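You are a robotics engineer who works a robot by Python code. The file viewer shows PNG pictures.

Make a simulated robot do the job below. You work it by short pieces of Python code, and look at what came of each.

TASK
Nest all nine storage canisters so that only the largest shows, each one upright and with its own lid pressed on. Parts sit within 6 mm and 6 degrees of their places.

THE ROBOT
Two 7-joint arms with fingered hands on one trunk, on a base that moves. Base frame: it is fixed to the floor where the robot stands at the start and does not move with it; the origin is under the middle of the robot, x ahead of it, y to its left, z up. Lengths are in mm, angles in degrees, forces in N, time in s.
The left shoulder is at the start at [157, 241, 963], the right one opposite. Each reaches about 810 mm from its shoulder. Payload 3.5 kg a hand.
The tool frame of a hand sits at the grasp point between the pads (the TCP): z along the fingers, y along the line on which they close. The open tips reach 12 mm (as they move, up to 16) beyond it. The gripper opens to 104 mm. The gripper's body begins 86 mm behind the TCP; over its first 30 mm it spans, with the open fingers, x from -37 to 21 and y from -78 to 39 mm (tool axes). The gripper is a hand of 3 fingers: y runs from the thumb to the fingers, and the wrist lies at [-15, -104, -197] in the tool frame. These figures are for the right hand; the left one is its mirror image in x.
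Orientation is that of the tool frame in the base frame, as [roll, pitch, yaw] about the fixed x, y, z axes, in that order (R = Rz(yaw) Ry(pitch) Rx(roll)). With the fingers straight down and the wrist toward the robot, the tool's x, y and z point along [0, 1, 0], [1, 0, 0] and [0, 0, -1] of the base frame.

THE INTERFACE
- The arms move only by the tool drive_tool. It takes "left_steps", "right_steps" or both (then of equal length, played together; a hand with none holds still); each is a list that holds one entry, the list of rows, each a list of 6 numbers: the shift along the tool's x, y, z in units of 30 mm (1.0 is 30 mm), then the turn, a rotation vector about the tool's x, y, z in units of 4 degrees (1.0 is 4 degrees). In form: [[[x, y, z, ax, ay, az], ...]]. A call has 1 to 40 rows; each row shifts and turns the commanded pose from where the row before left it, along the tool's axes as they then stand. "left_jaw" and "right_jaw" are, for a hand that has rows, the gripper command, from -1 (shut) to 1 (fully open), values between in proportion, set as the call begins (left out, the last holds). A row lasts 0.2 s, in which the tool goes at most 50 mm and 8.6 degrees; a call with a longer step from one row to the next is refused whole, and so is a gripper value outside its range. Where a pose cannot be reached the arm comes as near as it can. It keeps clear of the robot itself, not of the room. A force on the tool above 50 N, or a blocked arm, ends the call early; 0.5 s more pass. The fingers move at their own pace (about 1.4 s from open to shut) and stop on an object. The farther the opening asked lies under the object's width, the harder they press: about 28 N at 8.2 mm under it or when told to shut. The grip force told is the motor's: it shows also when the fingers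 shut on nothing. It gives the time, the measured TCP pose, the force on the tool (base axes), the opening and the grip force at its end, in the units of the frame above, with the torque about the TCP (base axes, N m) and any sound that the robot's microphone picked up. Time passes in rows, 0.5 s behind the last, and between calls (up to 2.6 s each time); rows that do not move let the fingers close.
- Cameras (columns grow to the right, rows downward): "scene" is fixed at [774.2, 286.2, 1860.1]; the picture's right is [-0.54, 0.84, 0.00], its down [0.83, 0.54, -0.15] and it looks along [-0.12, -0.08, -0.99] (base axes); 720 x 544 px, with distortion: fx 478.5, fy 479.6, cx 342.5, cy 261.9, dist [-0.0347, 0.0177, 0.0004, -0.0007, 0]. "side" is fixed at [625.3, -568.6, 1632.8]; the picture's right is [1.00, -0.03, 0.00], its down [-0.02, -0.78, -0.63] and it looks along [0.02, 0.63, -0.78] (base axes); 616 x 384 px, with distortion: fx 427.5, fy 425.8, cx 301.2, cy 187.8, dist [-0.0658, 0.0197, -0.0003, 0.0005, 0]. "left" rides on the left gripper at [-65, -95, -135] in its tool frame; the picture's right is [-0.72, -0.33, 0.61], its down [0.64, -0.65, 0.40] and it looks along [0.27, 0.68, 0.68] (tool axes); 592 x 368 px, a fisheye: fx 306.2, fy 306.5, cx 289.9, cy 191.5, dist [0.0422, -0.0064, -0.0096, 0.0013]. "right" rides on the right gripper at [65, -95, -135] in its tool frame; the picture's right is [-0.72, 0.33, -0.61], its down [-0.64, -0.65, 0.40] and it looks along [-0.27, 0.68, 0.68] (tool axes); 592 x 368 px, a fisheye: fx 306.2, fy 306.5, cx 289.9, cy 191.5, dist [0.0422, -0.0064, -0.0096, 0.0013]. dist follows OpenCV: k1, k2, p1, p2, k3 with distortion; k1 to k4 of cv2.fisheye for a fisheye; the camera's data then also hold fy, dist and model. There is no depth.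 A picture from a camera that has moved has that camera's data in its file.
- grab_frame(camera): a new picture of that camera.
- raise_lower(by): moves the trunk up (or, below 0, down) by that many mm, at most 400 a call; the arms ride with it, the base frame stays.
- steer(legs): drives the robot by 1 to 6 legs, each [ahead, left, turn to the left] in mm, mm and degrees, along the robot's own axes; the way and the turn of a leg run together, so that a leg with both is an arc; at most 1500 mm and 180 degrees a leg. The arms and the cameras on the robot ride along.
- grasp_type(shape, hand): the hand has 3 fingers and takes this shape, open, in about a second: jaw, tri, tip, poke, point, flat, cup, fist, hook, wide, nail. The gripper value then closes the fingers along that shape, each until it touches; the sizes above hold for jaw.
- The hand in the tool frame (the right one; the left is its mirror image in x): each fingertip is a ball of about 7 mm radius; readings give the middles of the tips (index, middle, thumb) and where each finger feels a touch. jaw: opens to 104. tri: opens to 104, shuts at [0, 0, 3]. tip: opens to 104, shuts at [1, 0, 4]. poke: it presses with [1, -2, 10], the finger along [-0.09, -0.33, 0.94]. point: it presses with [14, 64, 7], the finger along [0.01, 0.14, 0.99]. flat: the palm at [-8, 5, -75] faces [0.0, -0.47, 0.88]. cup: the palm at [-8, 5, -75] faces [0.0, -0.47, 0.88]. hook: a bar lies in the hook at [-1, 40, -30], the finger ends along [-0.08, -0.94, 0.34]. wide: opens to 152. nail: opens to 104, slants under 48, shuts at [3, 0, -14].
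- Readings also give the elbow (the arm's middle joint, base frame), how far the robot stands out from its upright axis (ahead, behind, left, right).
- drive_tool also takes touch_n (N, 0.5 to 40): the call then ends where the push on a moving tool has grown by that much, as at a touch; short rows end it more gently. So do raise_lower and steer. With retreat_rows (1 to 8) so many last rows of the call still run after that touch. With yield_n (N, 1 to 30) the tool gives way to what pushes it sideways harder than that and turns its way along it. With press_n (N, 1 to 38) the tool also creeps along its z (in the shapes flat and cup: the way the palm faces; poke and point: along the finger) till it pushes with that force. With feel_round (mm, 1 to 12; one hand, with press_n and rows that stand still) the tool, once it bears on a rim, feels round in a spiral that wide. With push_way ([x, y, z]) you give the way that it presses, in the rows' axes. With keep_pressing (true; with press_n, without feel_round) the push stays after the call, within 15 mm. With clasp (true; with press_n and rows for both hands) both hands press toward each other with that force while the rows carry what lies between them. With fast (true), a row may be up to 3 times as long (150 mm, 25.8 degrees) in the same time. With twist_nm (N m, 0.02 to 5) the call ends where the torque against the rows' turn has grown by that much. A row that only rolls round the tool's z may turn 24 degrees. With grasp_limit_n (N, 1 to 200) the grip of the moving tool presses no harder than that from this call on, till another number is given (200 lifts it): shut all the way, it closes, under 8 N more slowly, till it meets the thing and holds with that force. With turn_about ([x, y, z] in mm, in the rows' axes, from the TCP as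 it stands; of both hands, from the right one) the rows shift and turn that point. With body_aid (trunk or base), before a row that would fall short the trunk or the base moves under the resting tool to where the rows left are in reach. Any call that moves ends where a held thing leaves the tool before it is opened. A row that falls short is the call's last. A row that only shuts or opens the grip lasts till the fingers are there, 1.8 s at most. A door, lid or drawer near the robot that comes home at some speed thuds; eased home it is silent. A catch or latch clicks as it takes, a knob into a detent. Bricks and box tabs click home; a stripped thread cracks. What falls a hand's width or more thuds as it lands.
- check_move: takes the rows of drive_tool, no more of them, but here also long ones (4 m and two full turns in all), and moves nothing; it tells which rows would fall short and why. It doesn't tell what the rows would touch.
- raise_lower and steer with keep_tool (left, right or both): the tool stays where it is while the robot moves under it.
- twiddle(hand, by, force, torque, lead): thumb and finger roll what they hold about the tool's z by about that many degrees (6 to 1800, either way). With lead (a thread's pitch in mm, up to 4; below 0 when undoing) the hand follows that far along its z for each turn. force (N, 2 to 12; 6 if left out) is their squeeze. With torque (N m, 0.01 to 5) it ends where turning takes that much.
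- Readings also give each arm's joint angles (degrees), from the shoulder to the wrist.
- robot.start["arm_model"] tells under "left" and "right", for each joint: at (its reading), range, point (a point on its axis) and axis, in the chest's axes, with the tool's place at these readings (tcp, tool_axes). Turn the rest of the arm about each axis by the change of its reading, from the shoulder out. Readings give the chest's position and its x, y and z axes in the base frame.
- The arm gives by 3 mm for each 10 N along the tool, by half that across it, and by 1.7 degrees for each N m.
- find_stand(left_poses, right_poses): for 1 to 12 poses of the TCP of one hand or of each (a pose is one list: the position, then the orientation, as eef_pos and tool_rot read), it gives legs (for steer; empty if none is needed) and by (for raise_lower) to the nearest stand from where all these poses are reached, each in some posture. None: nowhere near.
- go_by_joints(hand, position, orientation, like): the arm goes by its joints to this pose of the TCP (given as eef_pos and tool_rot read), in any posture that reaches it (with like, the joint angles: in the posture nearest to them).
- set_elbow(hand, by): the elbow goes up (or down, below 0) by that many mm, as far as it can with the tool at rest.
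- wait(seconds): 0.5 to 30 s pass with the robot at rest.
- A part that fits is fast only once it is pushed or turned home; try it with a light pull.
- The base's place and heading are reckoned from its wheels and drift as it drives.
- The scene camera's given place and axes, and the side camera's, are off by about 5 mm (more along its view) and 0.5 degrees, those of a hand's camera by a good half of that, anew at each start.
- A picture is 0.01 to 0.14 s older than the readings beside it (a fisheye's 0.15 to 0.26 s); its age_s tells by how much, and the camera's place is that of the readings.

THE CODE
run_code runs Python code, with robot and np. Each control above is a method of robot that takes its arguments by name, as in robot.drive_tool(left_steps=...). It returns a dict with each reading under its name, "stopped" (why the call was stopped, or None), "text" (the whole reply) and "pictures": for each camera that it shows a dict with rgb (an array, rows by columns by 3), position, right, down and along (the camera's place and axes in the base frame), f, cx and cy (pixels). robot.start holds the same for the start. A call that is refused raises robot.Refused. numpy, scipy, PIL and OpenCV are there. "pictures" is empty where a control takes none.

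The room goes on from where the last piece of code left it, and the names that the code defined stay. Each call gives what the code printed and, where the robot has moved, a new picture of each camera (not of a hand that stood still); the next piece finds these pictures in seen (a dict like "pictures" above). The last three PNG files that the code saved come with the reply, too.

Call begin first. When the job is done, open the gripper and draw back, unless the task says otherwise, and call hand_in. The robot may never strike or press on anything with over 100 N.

Request:
begin()

```text
The code runs in /workdir/runs/start0.
t: 0.0
left_eef_pos: [519.0, 227.2, 1111.1]
left_tool_rot: [-180.0, -0.1, 90.0]
left_contact_force: [0.5, 0.0, 0.1]
left_ft_torque: [-0.03, 0.02, 0.03]
left_opening: 103.6
left_gripper_force: 0.1
left_shape: jaw
left_fingertips: [[-6.4, 57.5, 3.5], [11.1, 59.6, 3.9], [-0.3, -59.3, 2.3]]
left_joint angles: [147.1, 42.8, -63.1, 96.0, 90.7, -115.2, 52.9]
left_elbow: [347.1, 426.8, 1110.1]
right_eef_pos: [396.7, -102.5, 995.1]
right_tool_rot: [-180.0, 0.2, 90.1]
right_contact_force: [-0.3, -0.2, 0.0]
right_ft_torque: [-0.04, -0.02, 0.03]
right_opening: 103.7
right_gripper_force: 0.0
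right_shape: jaw
right_fingertips: [[5.8, 58.5, 3.2], [-10.7, 58.9, 3.9], [0.4, -59.0, 1.8]]
right_joint angles: [141.9, 29.2, -58.6, 131.1, 103.7, -115.2, 103.0]
right_elbow: [390.9, -364.8, 1111.8]
trunk travel left (down, up): [-65.0, 689.0]
robot x, y, heading: [2.2, 0.8, 0.3]
stands out: [596.0, 240.0, 502.0, 437.0]
chest position: [138.9, 0.3, 970.1]
chest axes: [[0.9226, 0.0, -0.3858], [0.0, 1.0, 0.0], [0.3858, 0.0, 0.9226]]
at 0 s; pictures: scene, right, left, side
```

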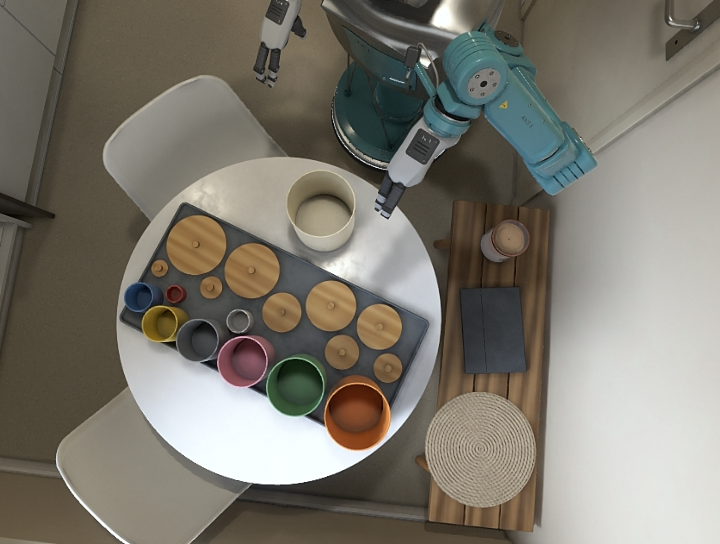

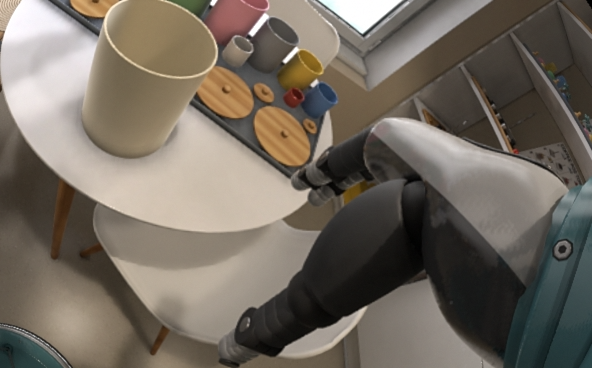

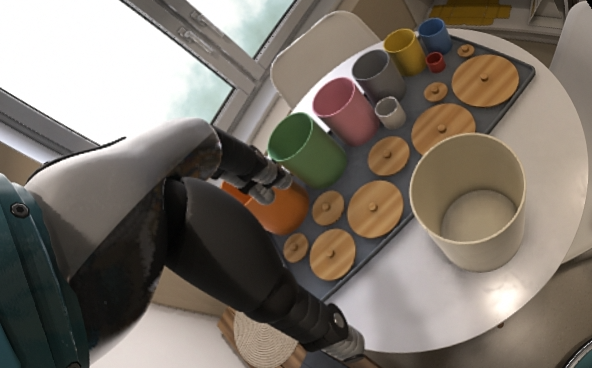

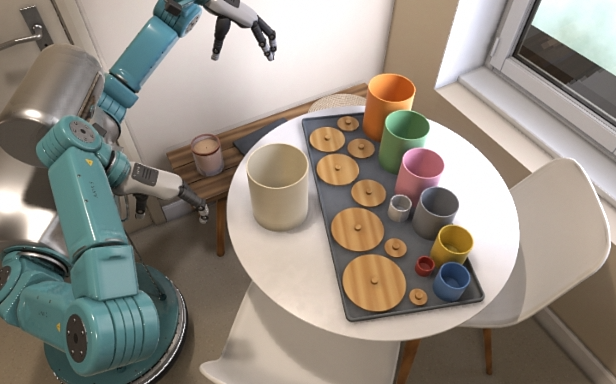

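```python
import cv2, json
from PIL import Image
print(robot.start.keys())
for k,v in robot.start['pictures'].items():
    print(k, {a:(b if a!='rgb' else b.shape) for a,b in v.items()})
print(robot.start['arm_model'])
P0=robot.start['pictures']
def crop(img,x0,y0,x1,y1,s,name,grid=None):
    im=img[y0:y1,x0:x1]
    im=cv2.resize(im,None,fx=s,fy=s,interpolation=cv2.INTER_CUBIC)
    Image.fromarray(im).save(name)
crop(P0['scene']['rgb'],100,150,460,500,4,'scene0.png')
crop(P0['side']['rgb'],220,60,530,345,4,'side0.png')
crop(P0['left']['rgb'],200,0,592,368,3,'left0.png')
```

```text
dict_keys(['stopped', 'text', 't', 'left_eef_pos', 'left_tool_rot', 'left_contact_force', 'left_ft_torque', 'left_opening', 'left_gripper_force', 'left_shape', 'left_fingertips', 'left_joint angles', 'left_elbow', 'right_eef_pos', 'right_tool_rot', 'right_contact_force', 'right_ft_torque', 'right_opening', 'right_gripper_force', 'right_shape', 'right_fingertips', 'right_joint angles', 'right_elbow', 'trunk travel left (down, up)', 'robot x, y, heading', 'stands out', 'chest position', 'chest axes', 'pictures', 'arm_model'])
scene {'position': array([ 774.2,  286.2, 1860.1]), 'right': array([-0.5439,  0.8392,  0.    ]), 'down': array([ 0.83  ,  0.5379, -0.1477]), 'along': array([-0.1239, -0.0803, -0.989 ]), 'f': 478.5, 'cx': 342.5, 'cy': 261.9, 'fy': 479.6, 'dist': array([-0.0347,  0.0177,  0.0004, -0.0007,  0.    ]), 'model': 'radial', 'age_s': 0.04, 'rgb': (544, 720, 3)}
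right {'position': array([ 301.4,  -38.1, 1129.2]), 'right': array([ 0.3267, -0.7188,  0.6137]), 'down': array([-0.6531, -0.6411, -0.4031]), 'along': array([ 0.6831, -0.2692, -0.6789]), 'f': 306.2, 'cx': 289.9, 'cy': 191.5, 'fy': 306.5, 'dist': array([ 0.0422, -0.0064, -0.0096,  0.0013]), 'model': 'fisheye', 'age_s': 0.203, 'rgb': (368, 592, 3)}
left {'position': array([ 426.2,  163.4, 1247.7]), 'right': array([-0.3258, -0.719 , -0.6139]), 'down': array([-0.6522,  0.641 , -0.4045]), 'along': array([ 0.6844,  0.2686, -0.6778]), 'f': 306.2, 'cx': 289.9, 'cy': 191.5, 'fy': 306.5, 'dist': array([ 0.0422, -0.0064, -0.0096,  0.0013]), 'model': 'fisheye', 'age_s': 0.231, 'rgb': (368, 592, 3)}
side {'position': array([ 625.3, -568.6, 1632.8]), 'right': array([ 0.9996, -0.0292,  0.    ]), 'down': array([-0.0227, -0.7765, -0.6297]), 'along': array([ 0.0184,  0.6295, -0.7768]), 'f': 427.5, 'cx': 301.2, 'cy': 187.8, 'fy': 425.8, 'dist': array([-0.0658,  0.0197, -0.0003,  0.0005,  0.    ]), 'model': 'radial', 'age_s': 0.027, 'rgb': (384, 616, 3)}
{'left': {'at': [147.09, 42.8, -63.13, 96.02, 90.7, -115.17, 52.93], 'range': [[-66.0, 170.0], [-23.0, 147.0], [-147.0, 147.0], [2.0, 144.0], [-164.0, 164.0], [-115.0, 115.0], [-172.0, 172.0]], 'point': [[20.0, 173.5, 0.0], [20.0, 240.5, 0.0], [56.1, 302.0, 55.7], [138.8, 426.6, 207.5], [141.9, 379.7, 288.4], [124.6, 243.0, 418.2], [172.1, 243.0, 390.4]], 'axis': [[0.0, -1.0, 0.0], [-0.8395, 0.0, 0.5434], [-0.3987, -0.6794, -0.616], [0.9157, -0.3316, -0.227], [0.0915, 0.7222, -0.6856], [-0.4025, -0.6029, -0.6888], [-0.8633, -0.0003, 0.5047]], 'slides': [False, False, False, False, False, False, False], 'tcp': [297.0, 228.0, 276.5], 'tool_axes': [[-0.0003, 1.0, 0.0], [0.9226, 0.0003, 0.3857], [0.3857, 0.0001, -0.9226]]}, 'right': {'at': [141.93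, 29.19, -58.55, 131.1, 103.68, -115.16, 102.99], 'range': [[-66.0, 170.0], [-23.0, 147.0], [-147.0, 147.0], [2.0, 144.0], [-164.0, 164.0], [-115.0, 115.0], [-172.0, 172.0]], 'point': [[20.0, -173.5, 0.0], [20.0, -240.5, 0.0], [68.7, -284.6, 62.2], [177.9, -366.2, 225.9], [144.8, -284.1, 256.4], [55.8, -117.2, 263.5], [103.3, -117.2, 235.8]], 'axis': [[0.0, -1.0, 0.0], [0.7873, 0.0, -0.6166], [0.5383, -0.4876, 0.6873], [-0.8285, -0.4555, 0.3257], [-0.4701, 0.8818, 0.0374], [0.4916, 0.2264, 0.8409], [0.8633, -0.0004, -0.5047]], 'slides': [False, False, False, False, False, False, False], 'tcp': [228.2, -102.2, 121.8], 'tool_axes': [[-0.0005, 1.0, -0.0016], [0.9226, 0.0011, 0.3858], [0.3858, -0.0013, -0.9226]]}}
at 0 s; pictures: scene0.png, side0.png, left0.png
```

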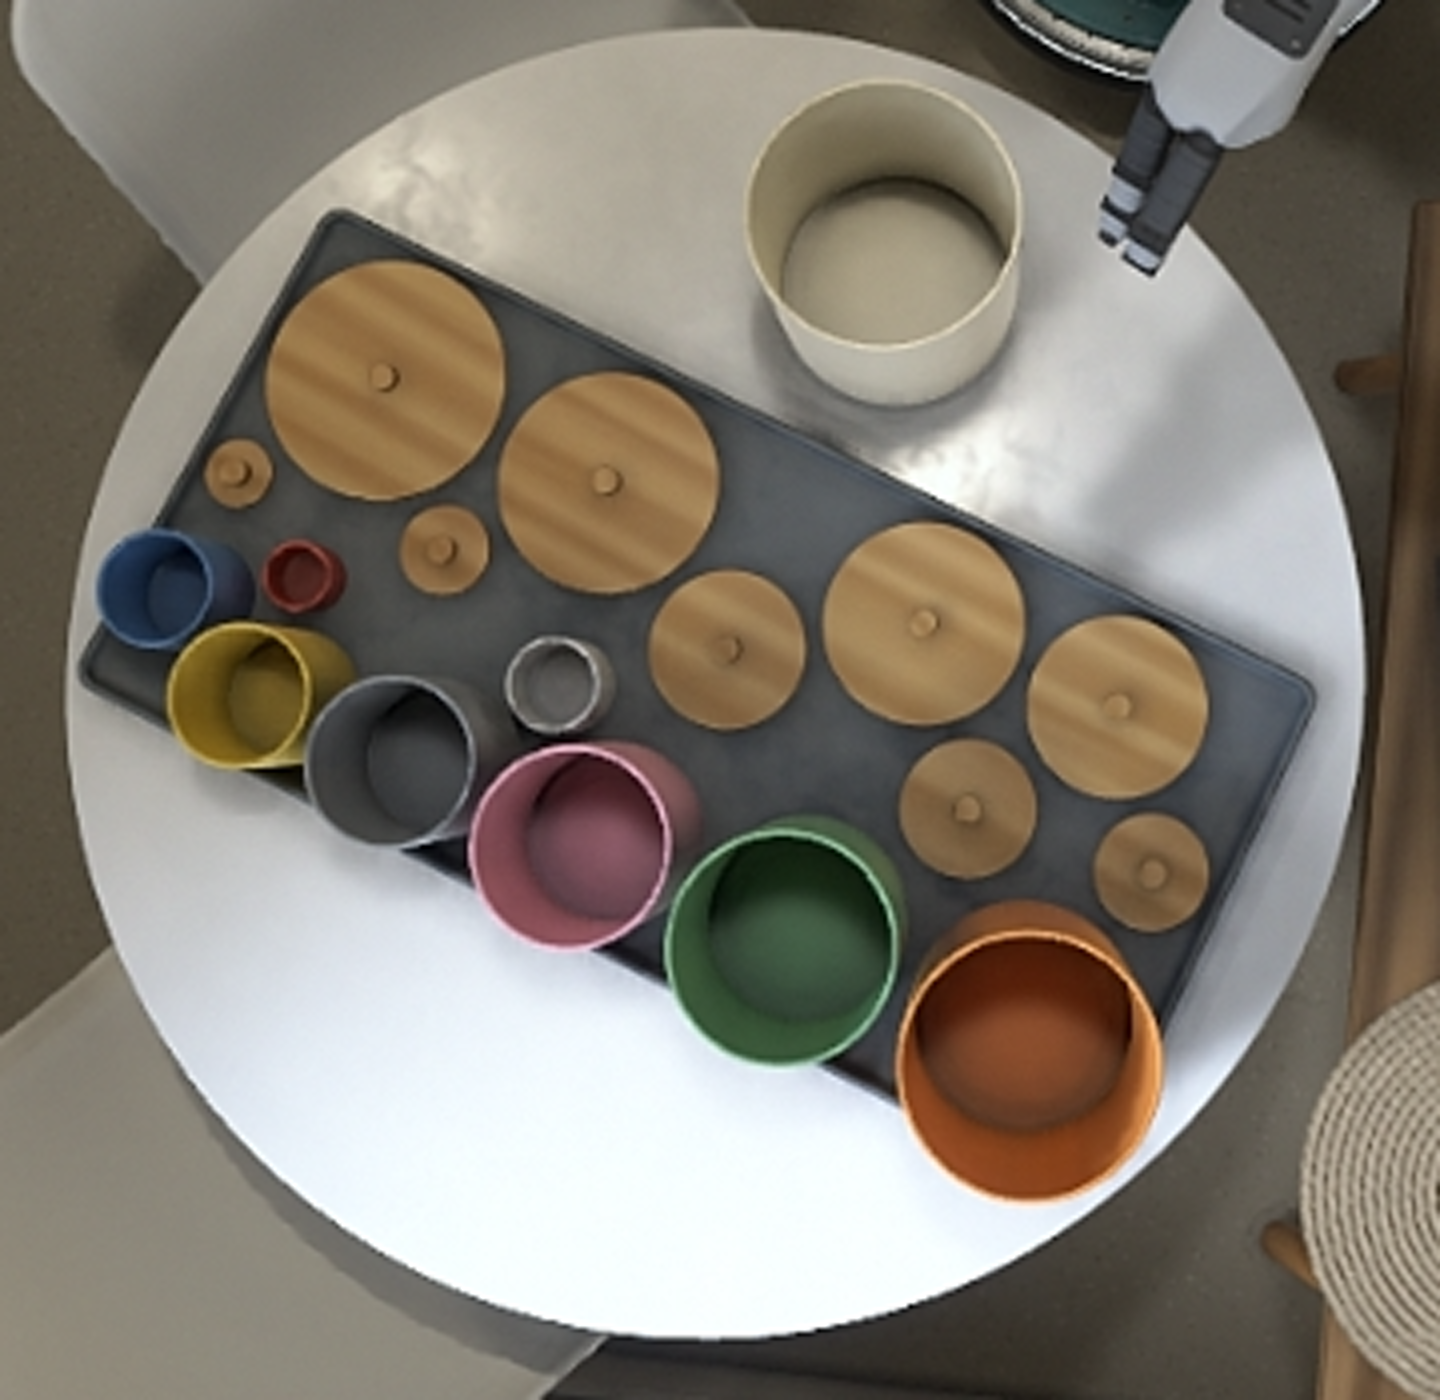

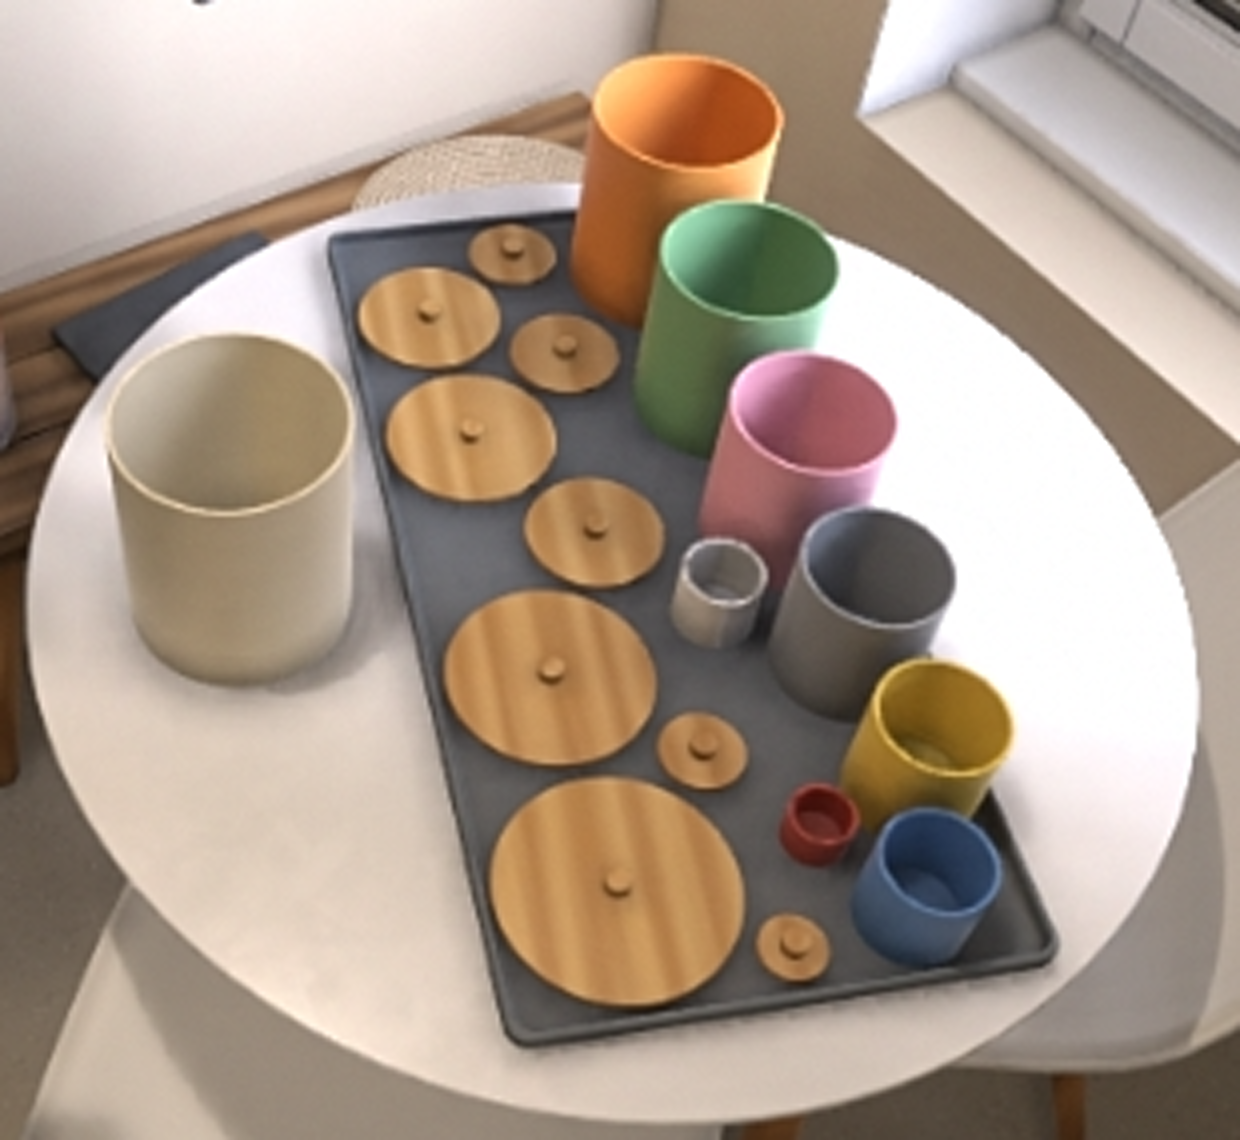

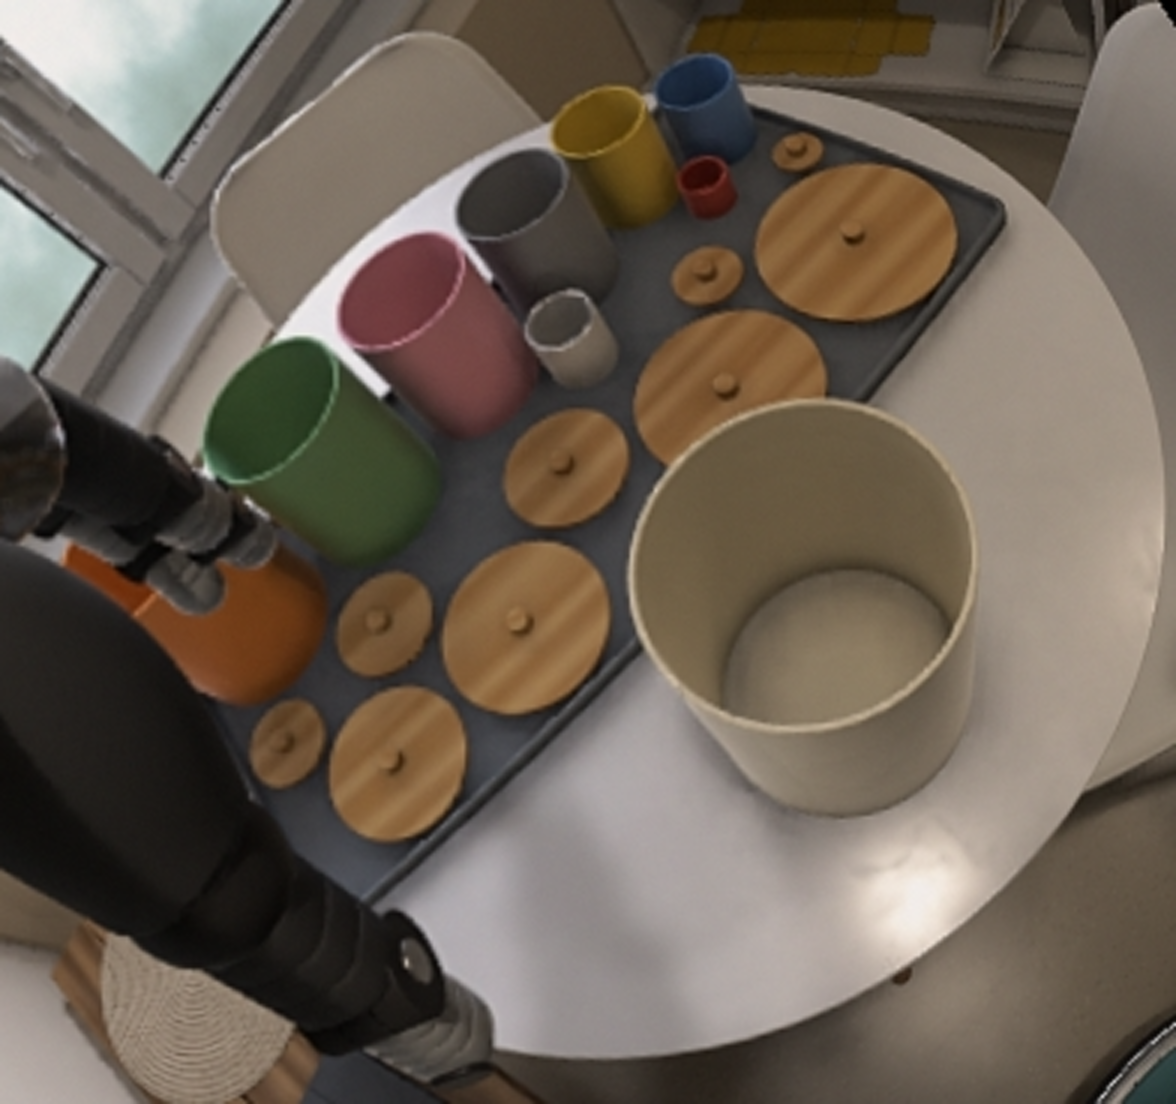

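```python
from scipy.spatial.transform import Rotation as Rot
from scipy.optimize import least_squares
def camR(c):
    R=np.array([c['right'],c['down'],c['along']],float)
    U,_,Vt=np.linalg.svd(R); return U@Vt
def proj(c,X):
    X=np.atleast_2d(np.array(X,float))
    p=(X-np.array(c['position']))@camR(c).T
    d=np.array(c['dist'],float)
    if c['model']=='fisheye':
        r=np.hypot(p[:,0],p[:,1]); th=np.arctan2(r,p[:,2])
        thd=th*(1+d[0]*th**2+d[1]*th**4+d[2]*th**6+d[3]*th**8)
        s=thd/np.maximum(r,1e-9); x=p[:,0]*s; y=p[:,1]*s
    else:
        a=p[:,0]/p[:,2]; b=p[:,1]/p[:,2]; r2=a*a+b*b
        k=1+d[0]*r2+d[1]*r2**2+d[4]*r2**3
        x=a*k+2*d[2]*a*b+d[3]*(r2+2*a*a); y=b*k+d[2]*(r2+2*b*b)+2*d[3]*a*b
    return np.stack([c['f']*x+c['cx'],c['fy']*y+c['cy']],1)
def ray(c,uv):
    uv=np.atleast_2d(np.array(uv,float))
    K=np.array([[c['f'],0,c['cx']],[0,c['fy'],c['cy']],[0,0,1.]])
    d=np.array(c['dist'],float)
    if c['model']=='fisheye':
        x=(uv[:,0]-c['cx'])/c['f']; y=(uv[:,1]-c['cy'])/c['fy']; thd=np.hypot(x,y); th=thd.copy()
        for _ in range(20):
            th=thd/(1+d[0]*th**2+d[1]*th**4+d[2]*th**6+d[3]*th**8)
        s=np.sin(th)/np.maximum(thd,1e-9)
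        v=np.stack([x*s,y*s,np.cos(th)],1)
    else:
        n=cv2.undistortPoints(uv.reshape(-1,1,2),K,d).reshape(-1,2)
        v=np.c_[n,np.ones(len(n))]; v/=np.linalg.norm(v,axis=1)[:,None]
    return v@camR(c)
def onz(c,uv,z):
    v=ray(c,uv); p=np.array(c['position']); t=(z-p[2])/v[:,2]; return p+v*t[:,None]
def tri(obs):
    A=np.zeros((3,3)); b=np.zeros(3)
    for c,uv in obs:
        v=ray(c,uv)[0]; M=np.eye(3)-np.outer(v,v); A+=M; b+=M@np.array(c['position'])
    X=np.linalg.solve(A,b)
    return X,[np.round(proj(c,X)[0]-uv,1).tolist() for c,uv in obs]
def uc(p,o,s): return np.array(o)+(np.array(p,float)+.5)/s-.5
pts={'L9':((383,377),(617,880),(853,232)),'L8':((607,481),(552,668),(725,384)),'L7':((924,622),(472,429),(518,620)),
'L6':((1117,707),(430,309),(390,760)),'L5':((727,650),(596,525),(561,461)),'L4':((967,809),(565,344),(377,620)),
'L3':((1153,874),(513,247),(281,741)),'L2':((441,550),(703,742),(704,270)),'L1':((234,472),(795,941),(796,146)),
'C1':((297,576),(822,812),(704,175)),'C2':((553,685),(724,571),(558,319)),'C3':((155,589),(940,860),(695,82)),
'C4':((239,696),(942,716),(598,122)),'C5':((390,760),(877,567),(512,195)),'C6':((570,846),(813,412),(402,292)),
'C7':((783,946),(749,259),(272,412)),'C8':((1030,1066),(687,111),None),'C9':((884,213),(231,424),(803,563))}
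wid={'L9':240,'L8':221,'L7':202,'L6':182,'L5':157,'L4':137,'L3':115,'L2':89,'L1':68,'C1':70,'C2':94,'C3':117,'C4':144,'C5':170,'C6':203,'C7':235,'C8':267,'C9':274}
est={}
for k,(a,b,c) in pts.items():
    obs=[(P0['scene'],uc(a,(100,150),4)),(P0['side'],uc(b,(220,60),4))]
    if c: obs.append((P0['left'],uc(c,(200,0),3)))
    X,r=tri(obs)
    dep=(X-P0['scene']['position'])@P0['scene']['along']+(12 if k[0]=='L' else 0)
    est[k]=X
    print(k,X.round(1),r,'diam',round(wid[k]/4/478.5*dep,1))
```

```text
L9 [ 797.  -124.3  751.8] [[-4.1, 1.8], [-2.9, -1.6], [0.8, 1.7]] diam 142.7
L8 [776.2  21.9 751.8] [[-4.2, 2.0], [-2.6, -1.5], [0.7, 2.1]] diam 130.4
L7 [743.8 223.3 750.7] [[-3.8, 2.2], [-2.1, -1.4], [0.8, 2.1]] diam 118.0
L6 [723.4 344.1 749.2] [[-3.2, 2.2], [-1.8, -1.1], [0.7, 1.7]] diam 105.8
L5 [819.  135.7 750.5] [[-4.1, 1.9], [-2.2, -1.4], [0.7, 2.1]] diam 91.5
L4 [818.4 302.9 751.6] [[-3.3, 2.1], [-1.8, -1.2], [0.9, 1.5]] diam 78.8
L3 [791.8 411.5 748.5] [[-3.4, 2.2], [-1.7, -1.2], [0.7, 1.6]] diam 66.0
L2 [861.2 -35.5 752.4] [[-3.8, 1.8], [-2.6, -1.4], [0.8, 1.5]] diam 52.2
L1 [ 890.8 -165.5  752.1] [[-4.2, 1.8], [-3.1, -1.6], [0.8, 1.4]] diam 40.1
C1 [917.6 -93.7 767.1] [[-4.3, 1.5], [-3.0, -1.3], [0.4, 1.6]] diam 40.0
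C2 [886.8  69.5 785.1] [[-4.2, 1.9], [-2.3, -1.7], [1.2, 1.9]] diam 52.4
C3 [ 963.  -144.6  802.3] [[-4.8, 1.7], [-3.6, -1.4], [0.5, 1.5]] diam 64.6
C4 [980.9 -63.7 819.6] [[-4.4, 1.7], [-2.9, -1.4], [0.8, 1.4]] diam 77.6
C5 [961.   30.  836.7] [[-4.2, 2.0], [-2.7, -1.4], [0.9, 1.4]] diam 89.7
C6 [942.2 138.4 853.3] [[-3.8, 1.9], [-2.4, -1.0], [0.6, 1.3]] diam 104.7
C7 [921.5 259.5 870.2] [[-3.7, 2.0], [-2.3, -0.8], [0.2, 1.3]] diam 118.2
C8 [900.5 397.  883. ] [[-2.3, 2.5], [-2.4, -0.1]] diam 131.4
C9 [583.   98.9 897.5] [[-3.8, 2.3], [-2.8, -1.2], [-0.3, 2.5]] diam 141.8
at 0 s; pictures: none, as the robot has not moved
```

```python
import time
D=[180,0,90]
def ps(k,dz=0,yaw=90): return list(np.round(est[k]+[0,0,dz],1))+[180,0,yaw]
R_=[ps('L1'),ps('L2'),ps('C1'),ps('C3'),ps('C4'),ps('C5'),ps('C5',130),ps('L9'),ps('C9'),ps('L8'),ps('C6',140)]
L_=[ps('L3'),ps('L4'),ps('L7'),ps('C6'),ps('C7'),ps('C8'),ps('C8',190),ps('C7',170),ps('C9',190),ps('C9')]
for kw in (dict(right_poses=R_),dict(left_poses=L_),dict(right_poses=R_,left_poses=L_)):
    try:
        r=robot.find_stand(**{k:[[float(x) for x in p] for p in v] for k,v in kw.items()}); print({k:v for k,v in r.items() if k!='pictures'})
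    except Exception as e: print(e)
# table edge, chair etc.
sc=P0['scene']
e=np.array([(720,28),(1365,690),(700,1340),(66,720),(200,290),(1200,200),(1170,1150),(200,1110)])
E=onz(sc,[uc(p,(100,150),4) for p in e],725); print(E.round(0))
f=least_squares(lambda p:np.hypot(E[:,0]-p[0],E[:,1]-p[1])-p[2],[800,100,380]); print(f.x)
print('chair',onz(sc,[(205,75),(285,155),(104,150),(150,218)],450).round(0))
print('bench',onz(sc,[(455,201),(550,208),(427,520)],450).round(0))
print('base',onz(sc,[(331,110),(380,168)],100).round(0))
Image.fromarray(cv2.resize(P0['right']['rgb'],None,fx=2.5,fy=2.5,interpolation=cv2.INTER_CUBIC)).save('r0.png')
Image.fromarray(cv2.resize(P0['side']['rgb'],None,fx=2.5,fy=2.5,interpolation=cv2.INTER_CUBIC)).save('s0.png')
```

```text
{'stopped': None, 'text': 'legs: [[225.0, 0.0, 0.0], [0.0, 0.0, 30.0]]\nby: 100.0', 'legs': [[225.0, 0.0, 0.0], [0.0, 0.0, 30.0]], 'by': 100.0}
{'stopped': None, 'text': 'legs: [[150.0, 150.0, 0.0], [0.0, 0.0, -15.0]]\nby: 0.0', 'legs': [[150.0, 150.0, 0.0], [0.0, 0.0, -15.0]], 'by': 0.0}
{'stopped': None, 'text': 'legs: None\nby: None', 'legs': None, 'by': None}
[[ 495.  -81.  725.]
 [ 626.  467.  725.]
 [1141.  341.  725.]
 [1058. -167.  725.]
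 [ 806. -254.  725.]
 [ 427.  228.  725.]
 [ 909.  509.  725.]
 [1194.   31.  725.]]
[813.99122415 132.98272483 388.58501188]
chair [[ 331. -523.  450.]
 [ 415. -159.  450.]
 [ 706. -643.  450.]
 [ 802. -392.  450.]]
bench [[ 254.  358.  450.]
 [ 114.  613.  450.]
 [1077.  763.  450.]]
base [[  74. -221.  100.]
 [ 170.   66.  100.]]
at 0 s; pictures: scene, side, r0.png, s0.png
```

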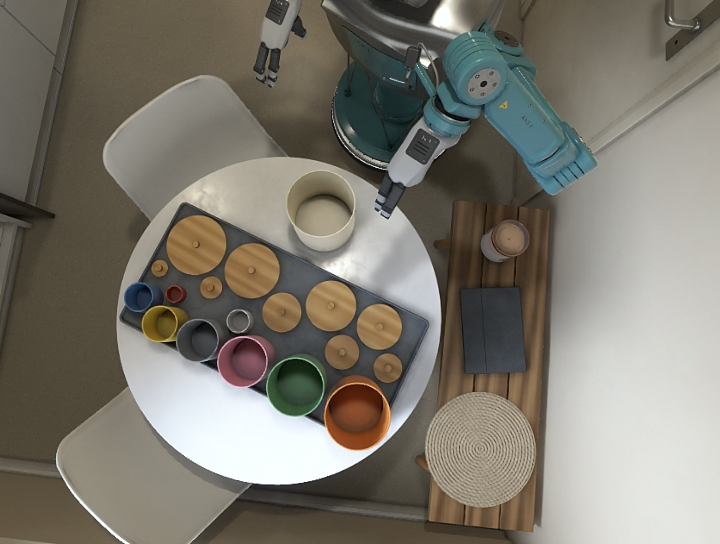

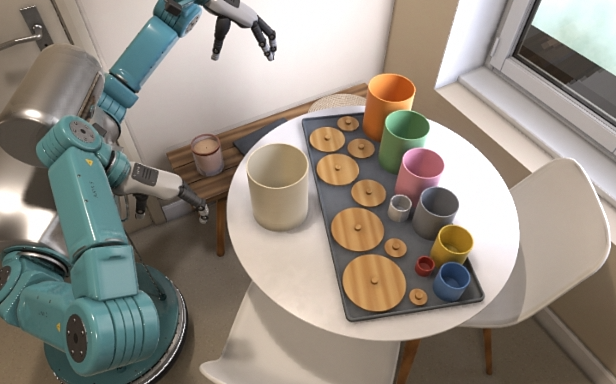

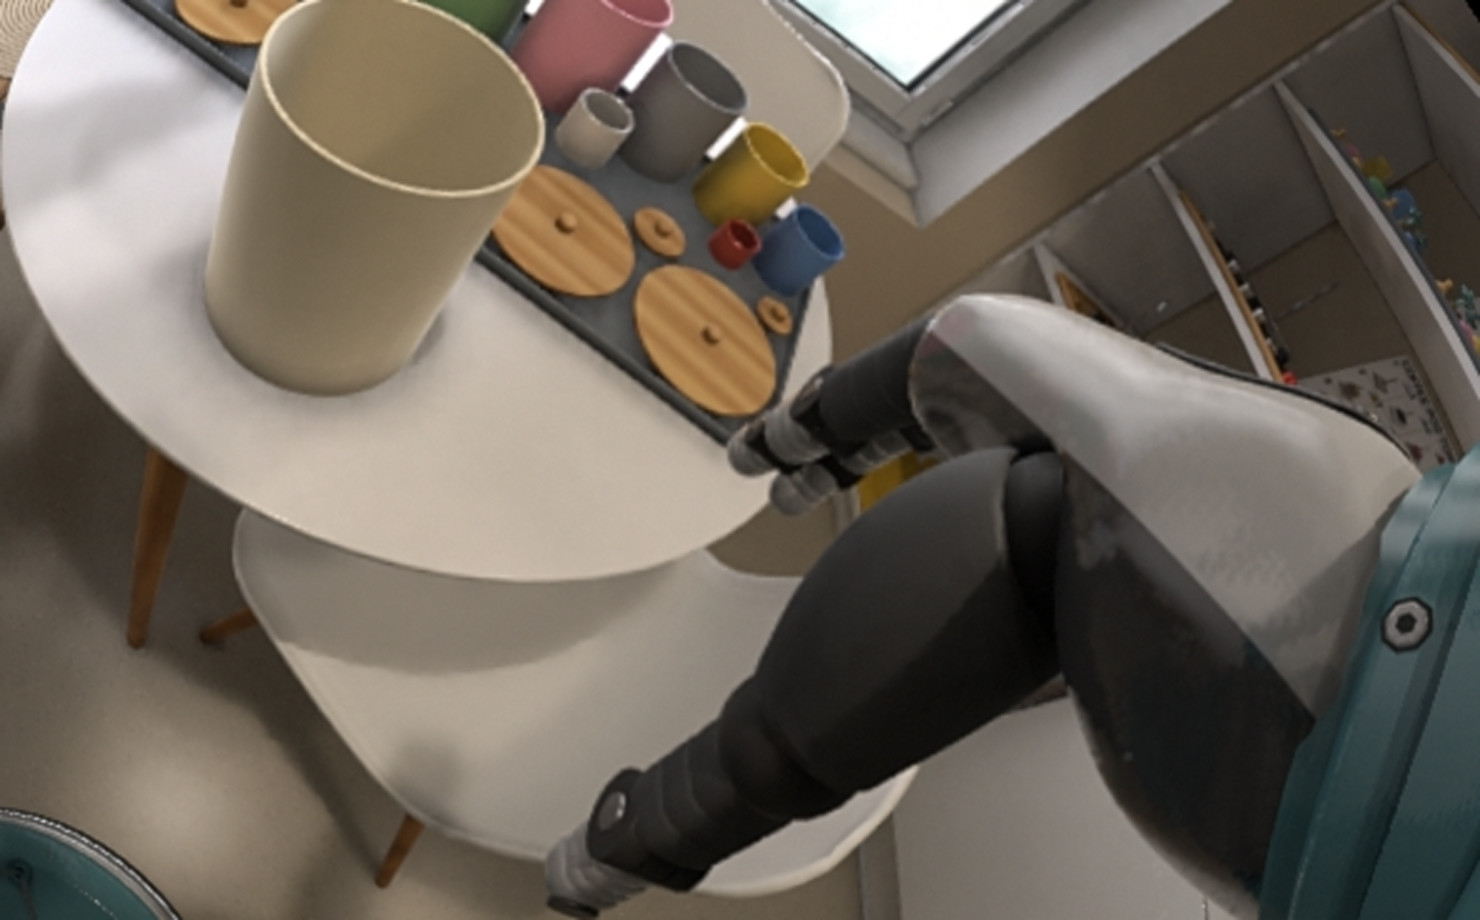

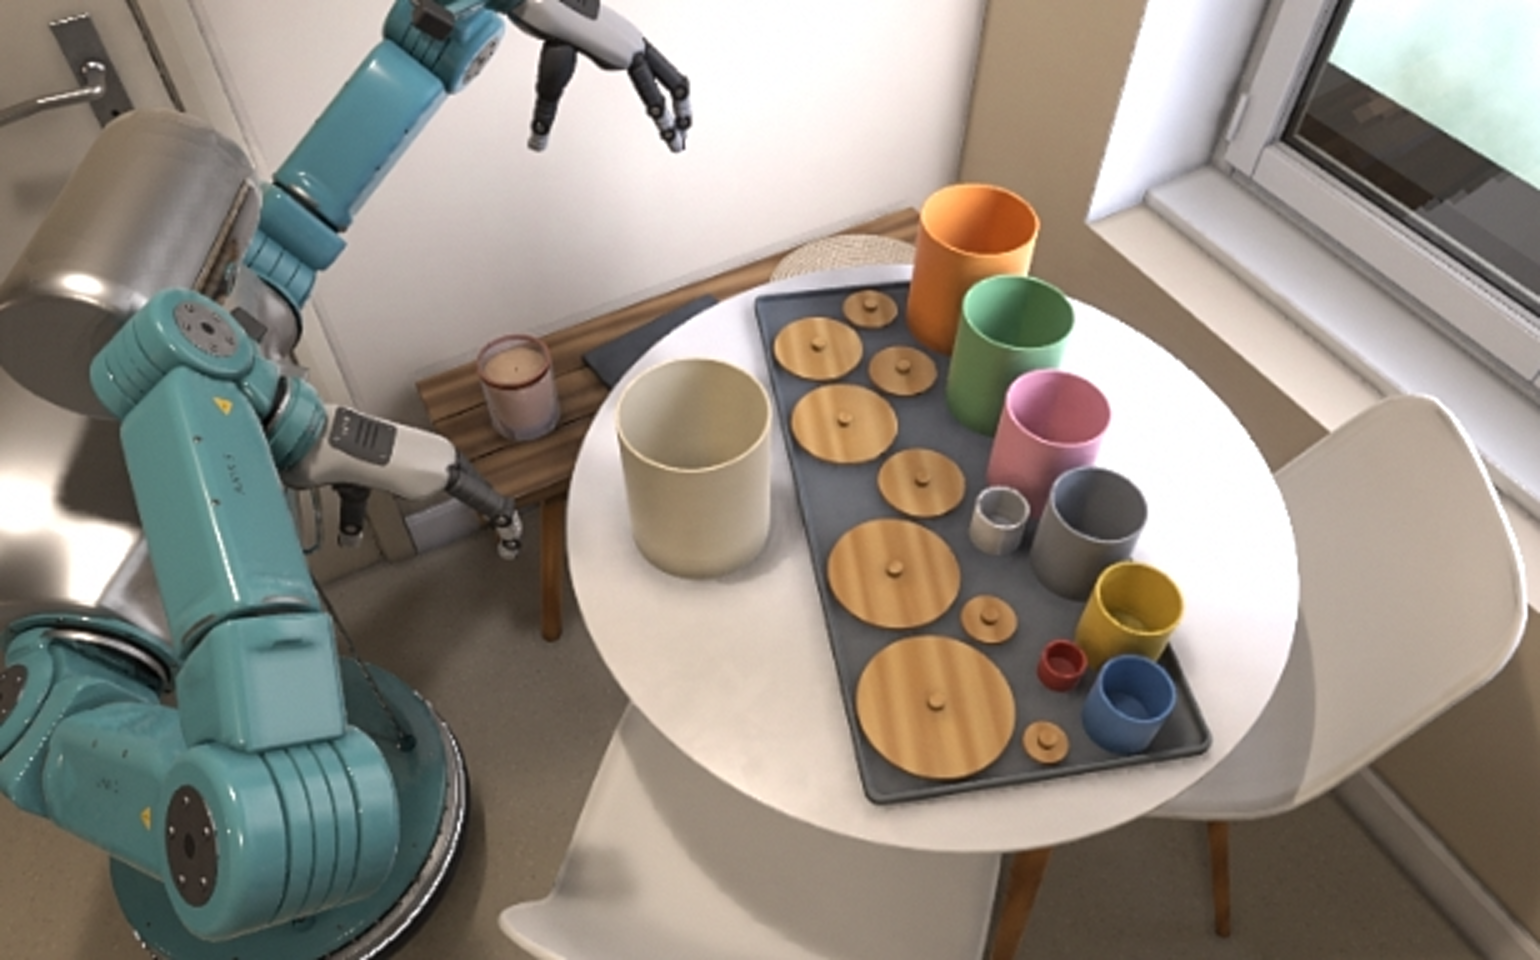

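```python
rc=P0['right']
print('chair corner',onz(rc,[(96,212),(94,225),(120,280),(170,335)],450).round(0))
print('feet',onz(rc,[(82,255),(55,258),(153,354)],0).round(0))
print('base',onz(rc,[(0,323),(40,335),(72,367)],100).round(0))
LOG=[]
def st(r,keys=('eef_pos','tool_rot','contact_force','opening','gripper_force'),hands=('left','right')):
    print('t',r['t'],'stopped',r['stopped'])
    for h in hands: print(' ',h,[r[h+'_'+k] for k in keys])
S=robot.start
for by in (80,80):
    S=robot.raise_lower(by=by); print(S['text'])
```

```text
chair corner [[ 536.   80.  450.]
 [ 510.   64.  450.]
 [ 451.  -53.  450.]
 [ 415. -208.  450.]]
feet [[ 534.   95.    0.]
 [ 462.  162.    0.]
 [ 398. -301.    0.]]
base [[177. 160. 100.]
 [231.  43. 100.]
 [212. -86. 100.]]
t: 1.5
left_eef_pos: [521.4, 228.6, 1190.1]
left_tool_rot: [179.8, -0.3, 90.0]
left_contact_force: [0.9, -0.1, 0.8]
left_ft_torque: [-0.01, -0.01, -0.01]
left_opening: 103.6
left_gripper_force: 0.1
left_shape: jaw
left_fingertips: [[-6.4, 57.5, 3.5], [11.1, 59.6, 3.9], [-0.3, -59.3, 2.3]]
left_joint angles: [136.6, 39.1, -60.4, 89.7, 83.6, -115.1, 47.7]
left_elbow: [332.3, 412.5, 1182.2]
right_eef_pos: [397.7, -102.2, 1074.0]
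right_tool_rot: [-179.8, 0.2, 90.1]
right_contact_force: [-0.1, 0.4, 0.8]
right_ft_torque: [-0.03, 0.03, 0.03]
right_opening: 103.7
right_gripper_force: 0.0
right_shape: jaw
right_fingertips: [[5.8, 58.5, 3.2], [-10.7, 58.9, 3.9], [0.4, -59.0, 1.8]]
right_joint angles: [131.9, 29.8, -60.1, 126.9, 96.5, -115.3, 95.8]
right_elbow: [363.4, -370.8, 1175.5]
trunk travel left (down, up): [-145.0, 609.0]
robot x, y, heading: [2.3, 0.8, 0.3]
stands out: [597.0, 240.0, 488.0, 439.0]
chest position: [103.2, 0.3, 1049.7]
chest axes: [[0.958, 0.0, -0.2867], [0.0, 1.0, -0.0001], [0.2867, 0.0, 0.958]]
t: 3.0
left_eef_pos: [521.2, 227.3, 1269.6]
left_tool_rot: [-179.7, 0.1, 90.1]
left_contact_force: [0.2, 0.8, 0.5]
left_ft_torque: [-0.02, 0.01, -0.03]
left_opening: 103.6
left_gripper_force: 0.1
left_shape: jaw
left_fingertips: [[-6.4, 57.5, 3.5], [11.1, 59.6, 3.9], [-0.3, -59.3, 2.3]]
left_joint angles: [127.2, 35.3, -57.0, 83.2, 77.0, -114.9, 42.5]
left_elbow: [315.8, 393.2, 1254.8]
right_eef_pos: [397.4, -103.1, 1153.9]
right_tool_rot: [-179.7, 0.2, 90.2]
right_contact_force: [0.2, 0.5, -0.5]
right_ft_torque: [0.0, -0.01, 0.03]
right_opening: 103.7
right_gripper_force: 0.0
right_shape: jaw
right_fingertips: [[5.8, 58.5, 3.2], [-10.7, 58.9, 3.9], [0.4, -59.0, 1.8]]
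right_joint angles: [122.8, 29.9, -60.8, 123.0, 90.1, -115.1, 89.5]
right_elbow: [340.3, -373.3, 1243.8]
trunk travel left (down, up): [-225.0, 529.0]
robot x, y, heading: [2.3, 0.8, 0.3]
stands out: [597.0, 240.0, 472.0, 440.0]
chest position: [71.2, 0.3, 1131.1]
chest axes: [[0.9804, 0.0, -0.1968], [0.0, 1.0, 0.0], [0.1968, 0.0, 0.9804]]
at 3 s; pictures: scene, right, left, side
```

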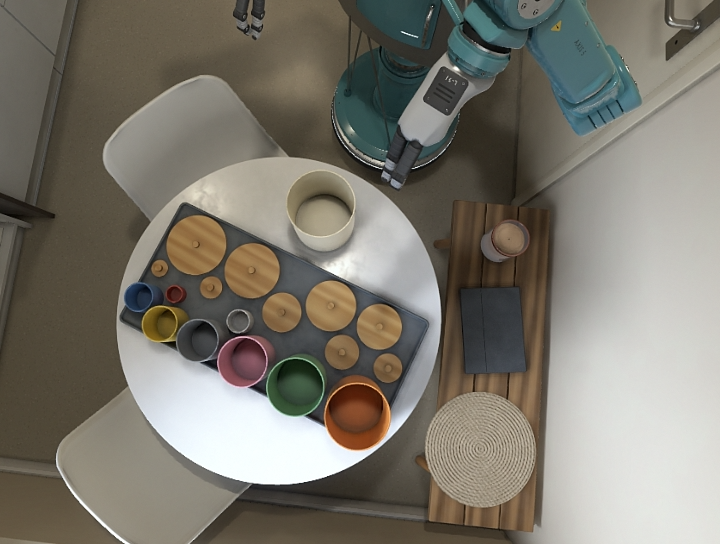

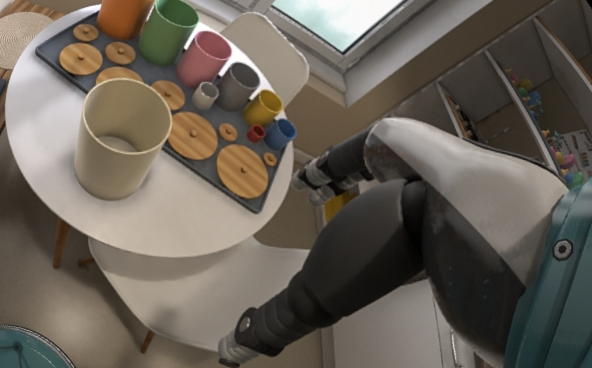

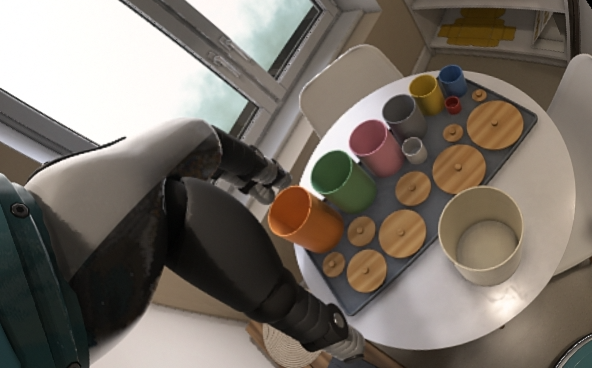

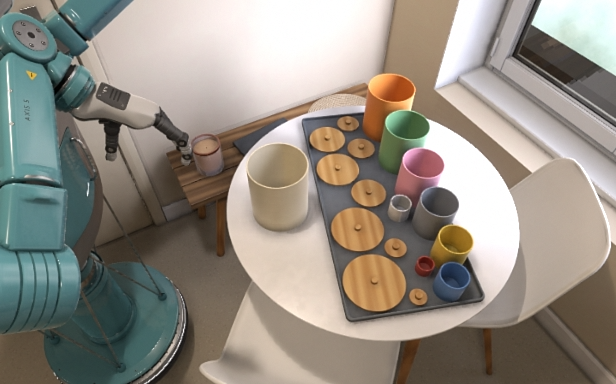

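```python
AM=robot.start['arm_model']
def fk_chest(h,q):
    m=AM[h]; T=np.eye(4); pts_=[]
    for i in range(7):
        a=np.array(m['axis'][i]); a=a/np.linalg.norm(a); p=np.array(m['point'][i])
        R=Rot.from_rotvec(a*np.radians(q[i]-m['at'][i])).as_matrix()
        pts_.append(T[:3,:3]@p+T[:3,3])
        A=np.eye(4); A[:3,:3]=R; A[:3,3]=p-R@p; T=T@A
    return T[:3,:3]@np.array(m['tcp'])+T[:3,3], T[:3,:3]@np.array(m['tool_axes']).T, np.array(pts_)
def chest_of(S): return np.array(S['chest position']),np.array(S['chest axes']).T
def fk(h,q,ch):
    p,R,J=fk_chest(h,q); return ch[0]+ch[1]@p, ch[1]@R, ch[0]+J@ch[1].T
for h in ('left','right'):
    p,R,J=fk(h,S[h+'_joint angles'],chest_of(S)); print(p.round(1),S[h+'_eef_pos'],Rot.from_matrix(R).as_euler('xyz',degrees=True).round(1)); print(J.round(0))
def Rrpy(r): return Rot.from_euler('xyz',r,degrees=True).as_matrix()
def chest_at(bx,by,hd,z):
    zs=[905,970.1,1049.7,1131.1,1210]; xs=[170,136.7,101,69,43]; ps_=[28,22.7,16.66,11.35,7]
    Rz=Rot.from_euler('z',hd,degrees=True).as_matrix()
    return np.array([bx,by,0])+Rz@np.array([np.interp(z,zs,xs),0,z]), Rz@Rot.from_euler('y',np.interp(z,zs,ps_),degrees=True).as_matrix()
def ik(h,p,R,ch,q0,w=1e-3):
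    lo,hi=np.array(AM[h]['range']).T
    def f(q):
        a,B,_=fk(h,q,ch); return np.r_[a-p,np.degrees(Rot.from_matrix(B@R.T).as_rotvec())*5,w*(q-q0)]
    s=least_squares(f,np.clip(q0,lo+.6,hi-.6),bounds=(lo+.5,hi-.5),max_nfev=60)
    return s.x,np.linalg.norm(s.fun[:6])
qL=np.array(S['left_joint angles']); qR=np.array(S['right_joint angles'])
ch=chest_at(230,0,5,1000)
t0=time.time()
for h,q0 in (('right',qR),('left',qL)):
  for k,dz in [('L1',0),('L9',0),('L8',0),('L5',0),('L7',0),('L4',0),('L3',0),('C3',10),('C4',10),('C4',110),('C5',10),('C5',130),('C6',10),('C6',140),('C7',10),('C7',170),('C8',10),('C8',190),('C9',10),('C9',190)]:
    out=[]
    for yaw in (50,70,90,110,130):
        q,e=ik(h,est[k]+[0,0,dz],Rrpy([180,0,yaw]),ch,q0); out.append(round(e))
    print(h,k,dz,out)
print(time.time()-t0)
```

```text
[ 520.9  228.5 1270.3] [521.2, 227.3, 1269.6] [-1.797e+02  1.000e-01  9.000e+01]
[[  91.  174. 1127.]
 [  91.  241. 1127.]
 [ 157.  293. 1159.]
 [ 318.  395. 1255.]
 [ 364.  360. 1328.]
 [ 417.  244. 1468.]
 [ 450.  244. 1424.]]
[ 397.8 -102.  1155. ] [397.4, -103.1, 1153.9] [-179.8    0.2   90.1]
[[  91. -173. 1127.]
 [  91. -240. 1127.]
 [ 164. -285. 1156.]
 [ 341. -369. 1240.]
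 [ 341. -288. 1288.]
 [ 294. -117. 1353.]
 [ 327. -117. 1309.]]
right L1 0 [0, 0, 0, 0, 0]
right L9 0 [0, 0, 0, 0, 0]
right L8 0 [0, 0, 0, 0, 0]
right L5 0 [0, 0, 0, 0, 0]
right L7 0 [49, 22, 0, 0, 0]
right L4 0 [118, 90, 62, 38, 21]
right L3 0 [200, 173, 145, 121, 103]
right C3 10 [0, 0, 0, 0, 0]
right C4 10 [0, 0, 0, 0, 0]
right C4 110 [0, 0, 0, 0, 0]
right C5 10 [0, 0, 0, 0, 0]
right C5 130 [11, 0, 0, 0, 0]
right C6 10 [41, 14, 0, 0, 0]
right C6 140 [60, 34, 15, 5, 8]
right C7 10 [114, 86, 60, 42, 35]
right C7 170 [137, 109, 86, 70, 64]
right C8 10 [209, 181, 155, 134, 122]
right C8 190 [233, 204, 179, 160, 149]
right C9 10 [0, 0, 0, 0, 0]
right C9 190 [24, 0, 0, 0, 0]
left L1 0 [11, 18, 37, 63, 91]
left L9 0 [0, 0, 0, 6, 35]
left L8 0 [0, 0, 0, 0, 0]
left L5 0 [0, 0, 0, 0, 0]
left L7 0 [0, 0, 0, 0, 0]
left L4 0 [0, 0, 0, 0, 0]
left L3 0 [0, 0, 0, 0, 0]
left C3 10 [42, 43, 56, 79, 106]
left C4 10 [21, 15, 23, 42, 67]
left C4 110 [32, 26, 32, 50, 76]
left C5 10 [0, 0, 0, 0, 9]
left C5 130 [1, 0, 0, 4, 26]
left C6 10 [0, 0, 0, 0, 0]
left C6 140 [0, 0, 0, 0, 0]
left C7 10 [0, 0, 0, 0, 0]
left C7 170 [0, 0, 0, 0, 0]
left C8 10 [0, 0, 0, 0, 0]
left C8 190 [12, 0, 0, 0, 0]
left C9 10 [21, 24, 14, 0, 0]
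left C9 190 [0, 0, 0, 0, 6]
68.19942426681519
at 3 s; pictures: none, as the robot has not moved
```

```python
P1=dict(seen)
crop(P1['scene']['rgb'],280,0,540,220,4,'a.png')
crop(P1['side']['rgb'],0,60,260,384,4,'b.png')
crop(P0['scene']['rgb'],280,0,540,220,4,'c.png')
```

```text
at 3 s; pictures: a.png, b.png, c.png
```

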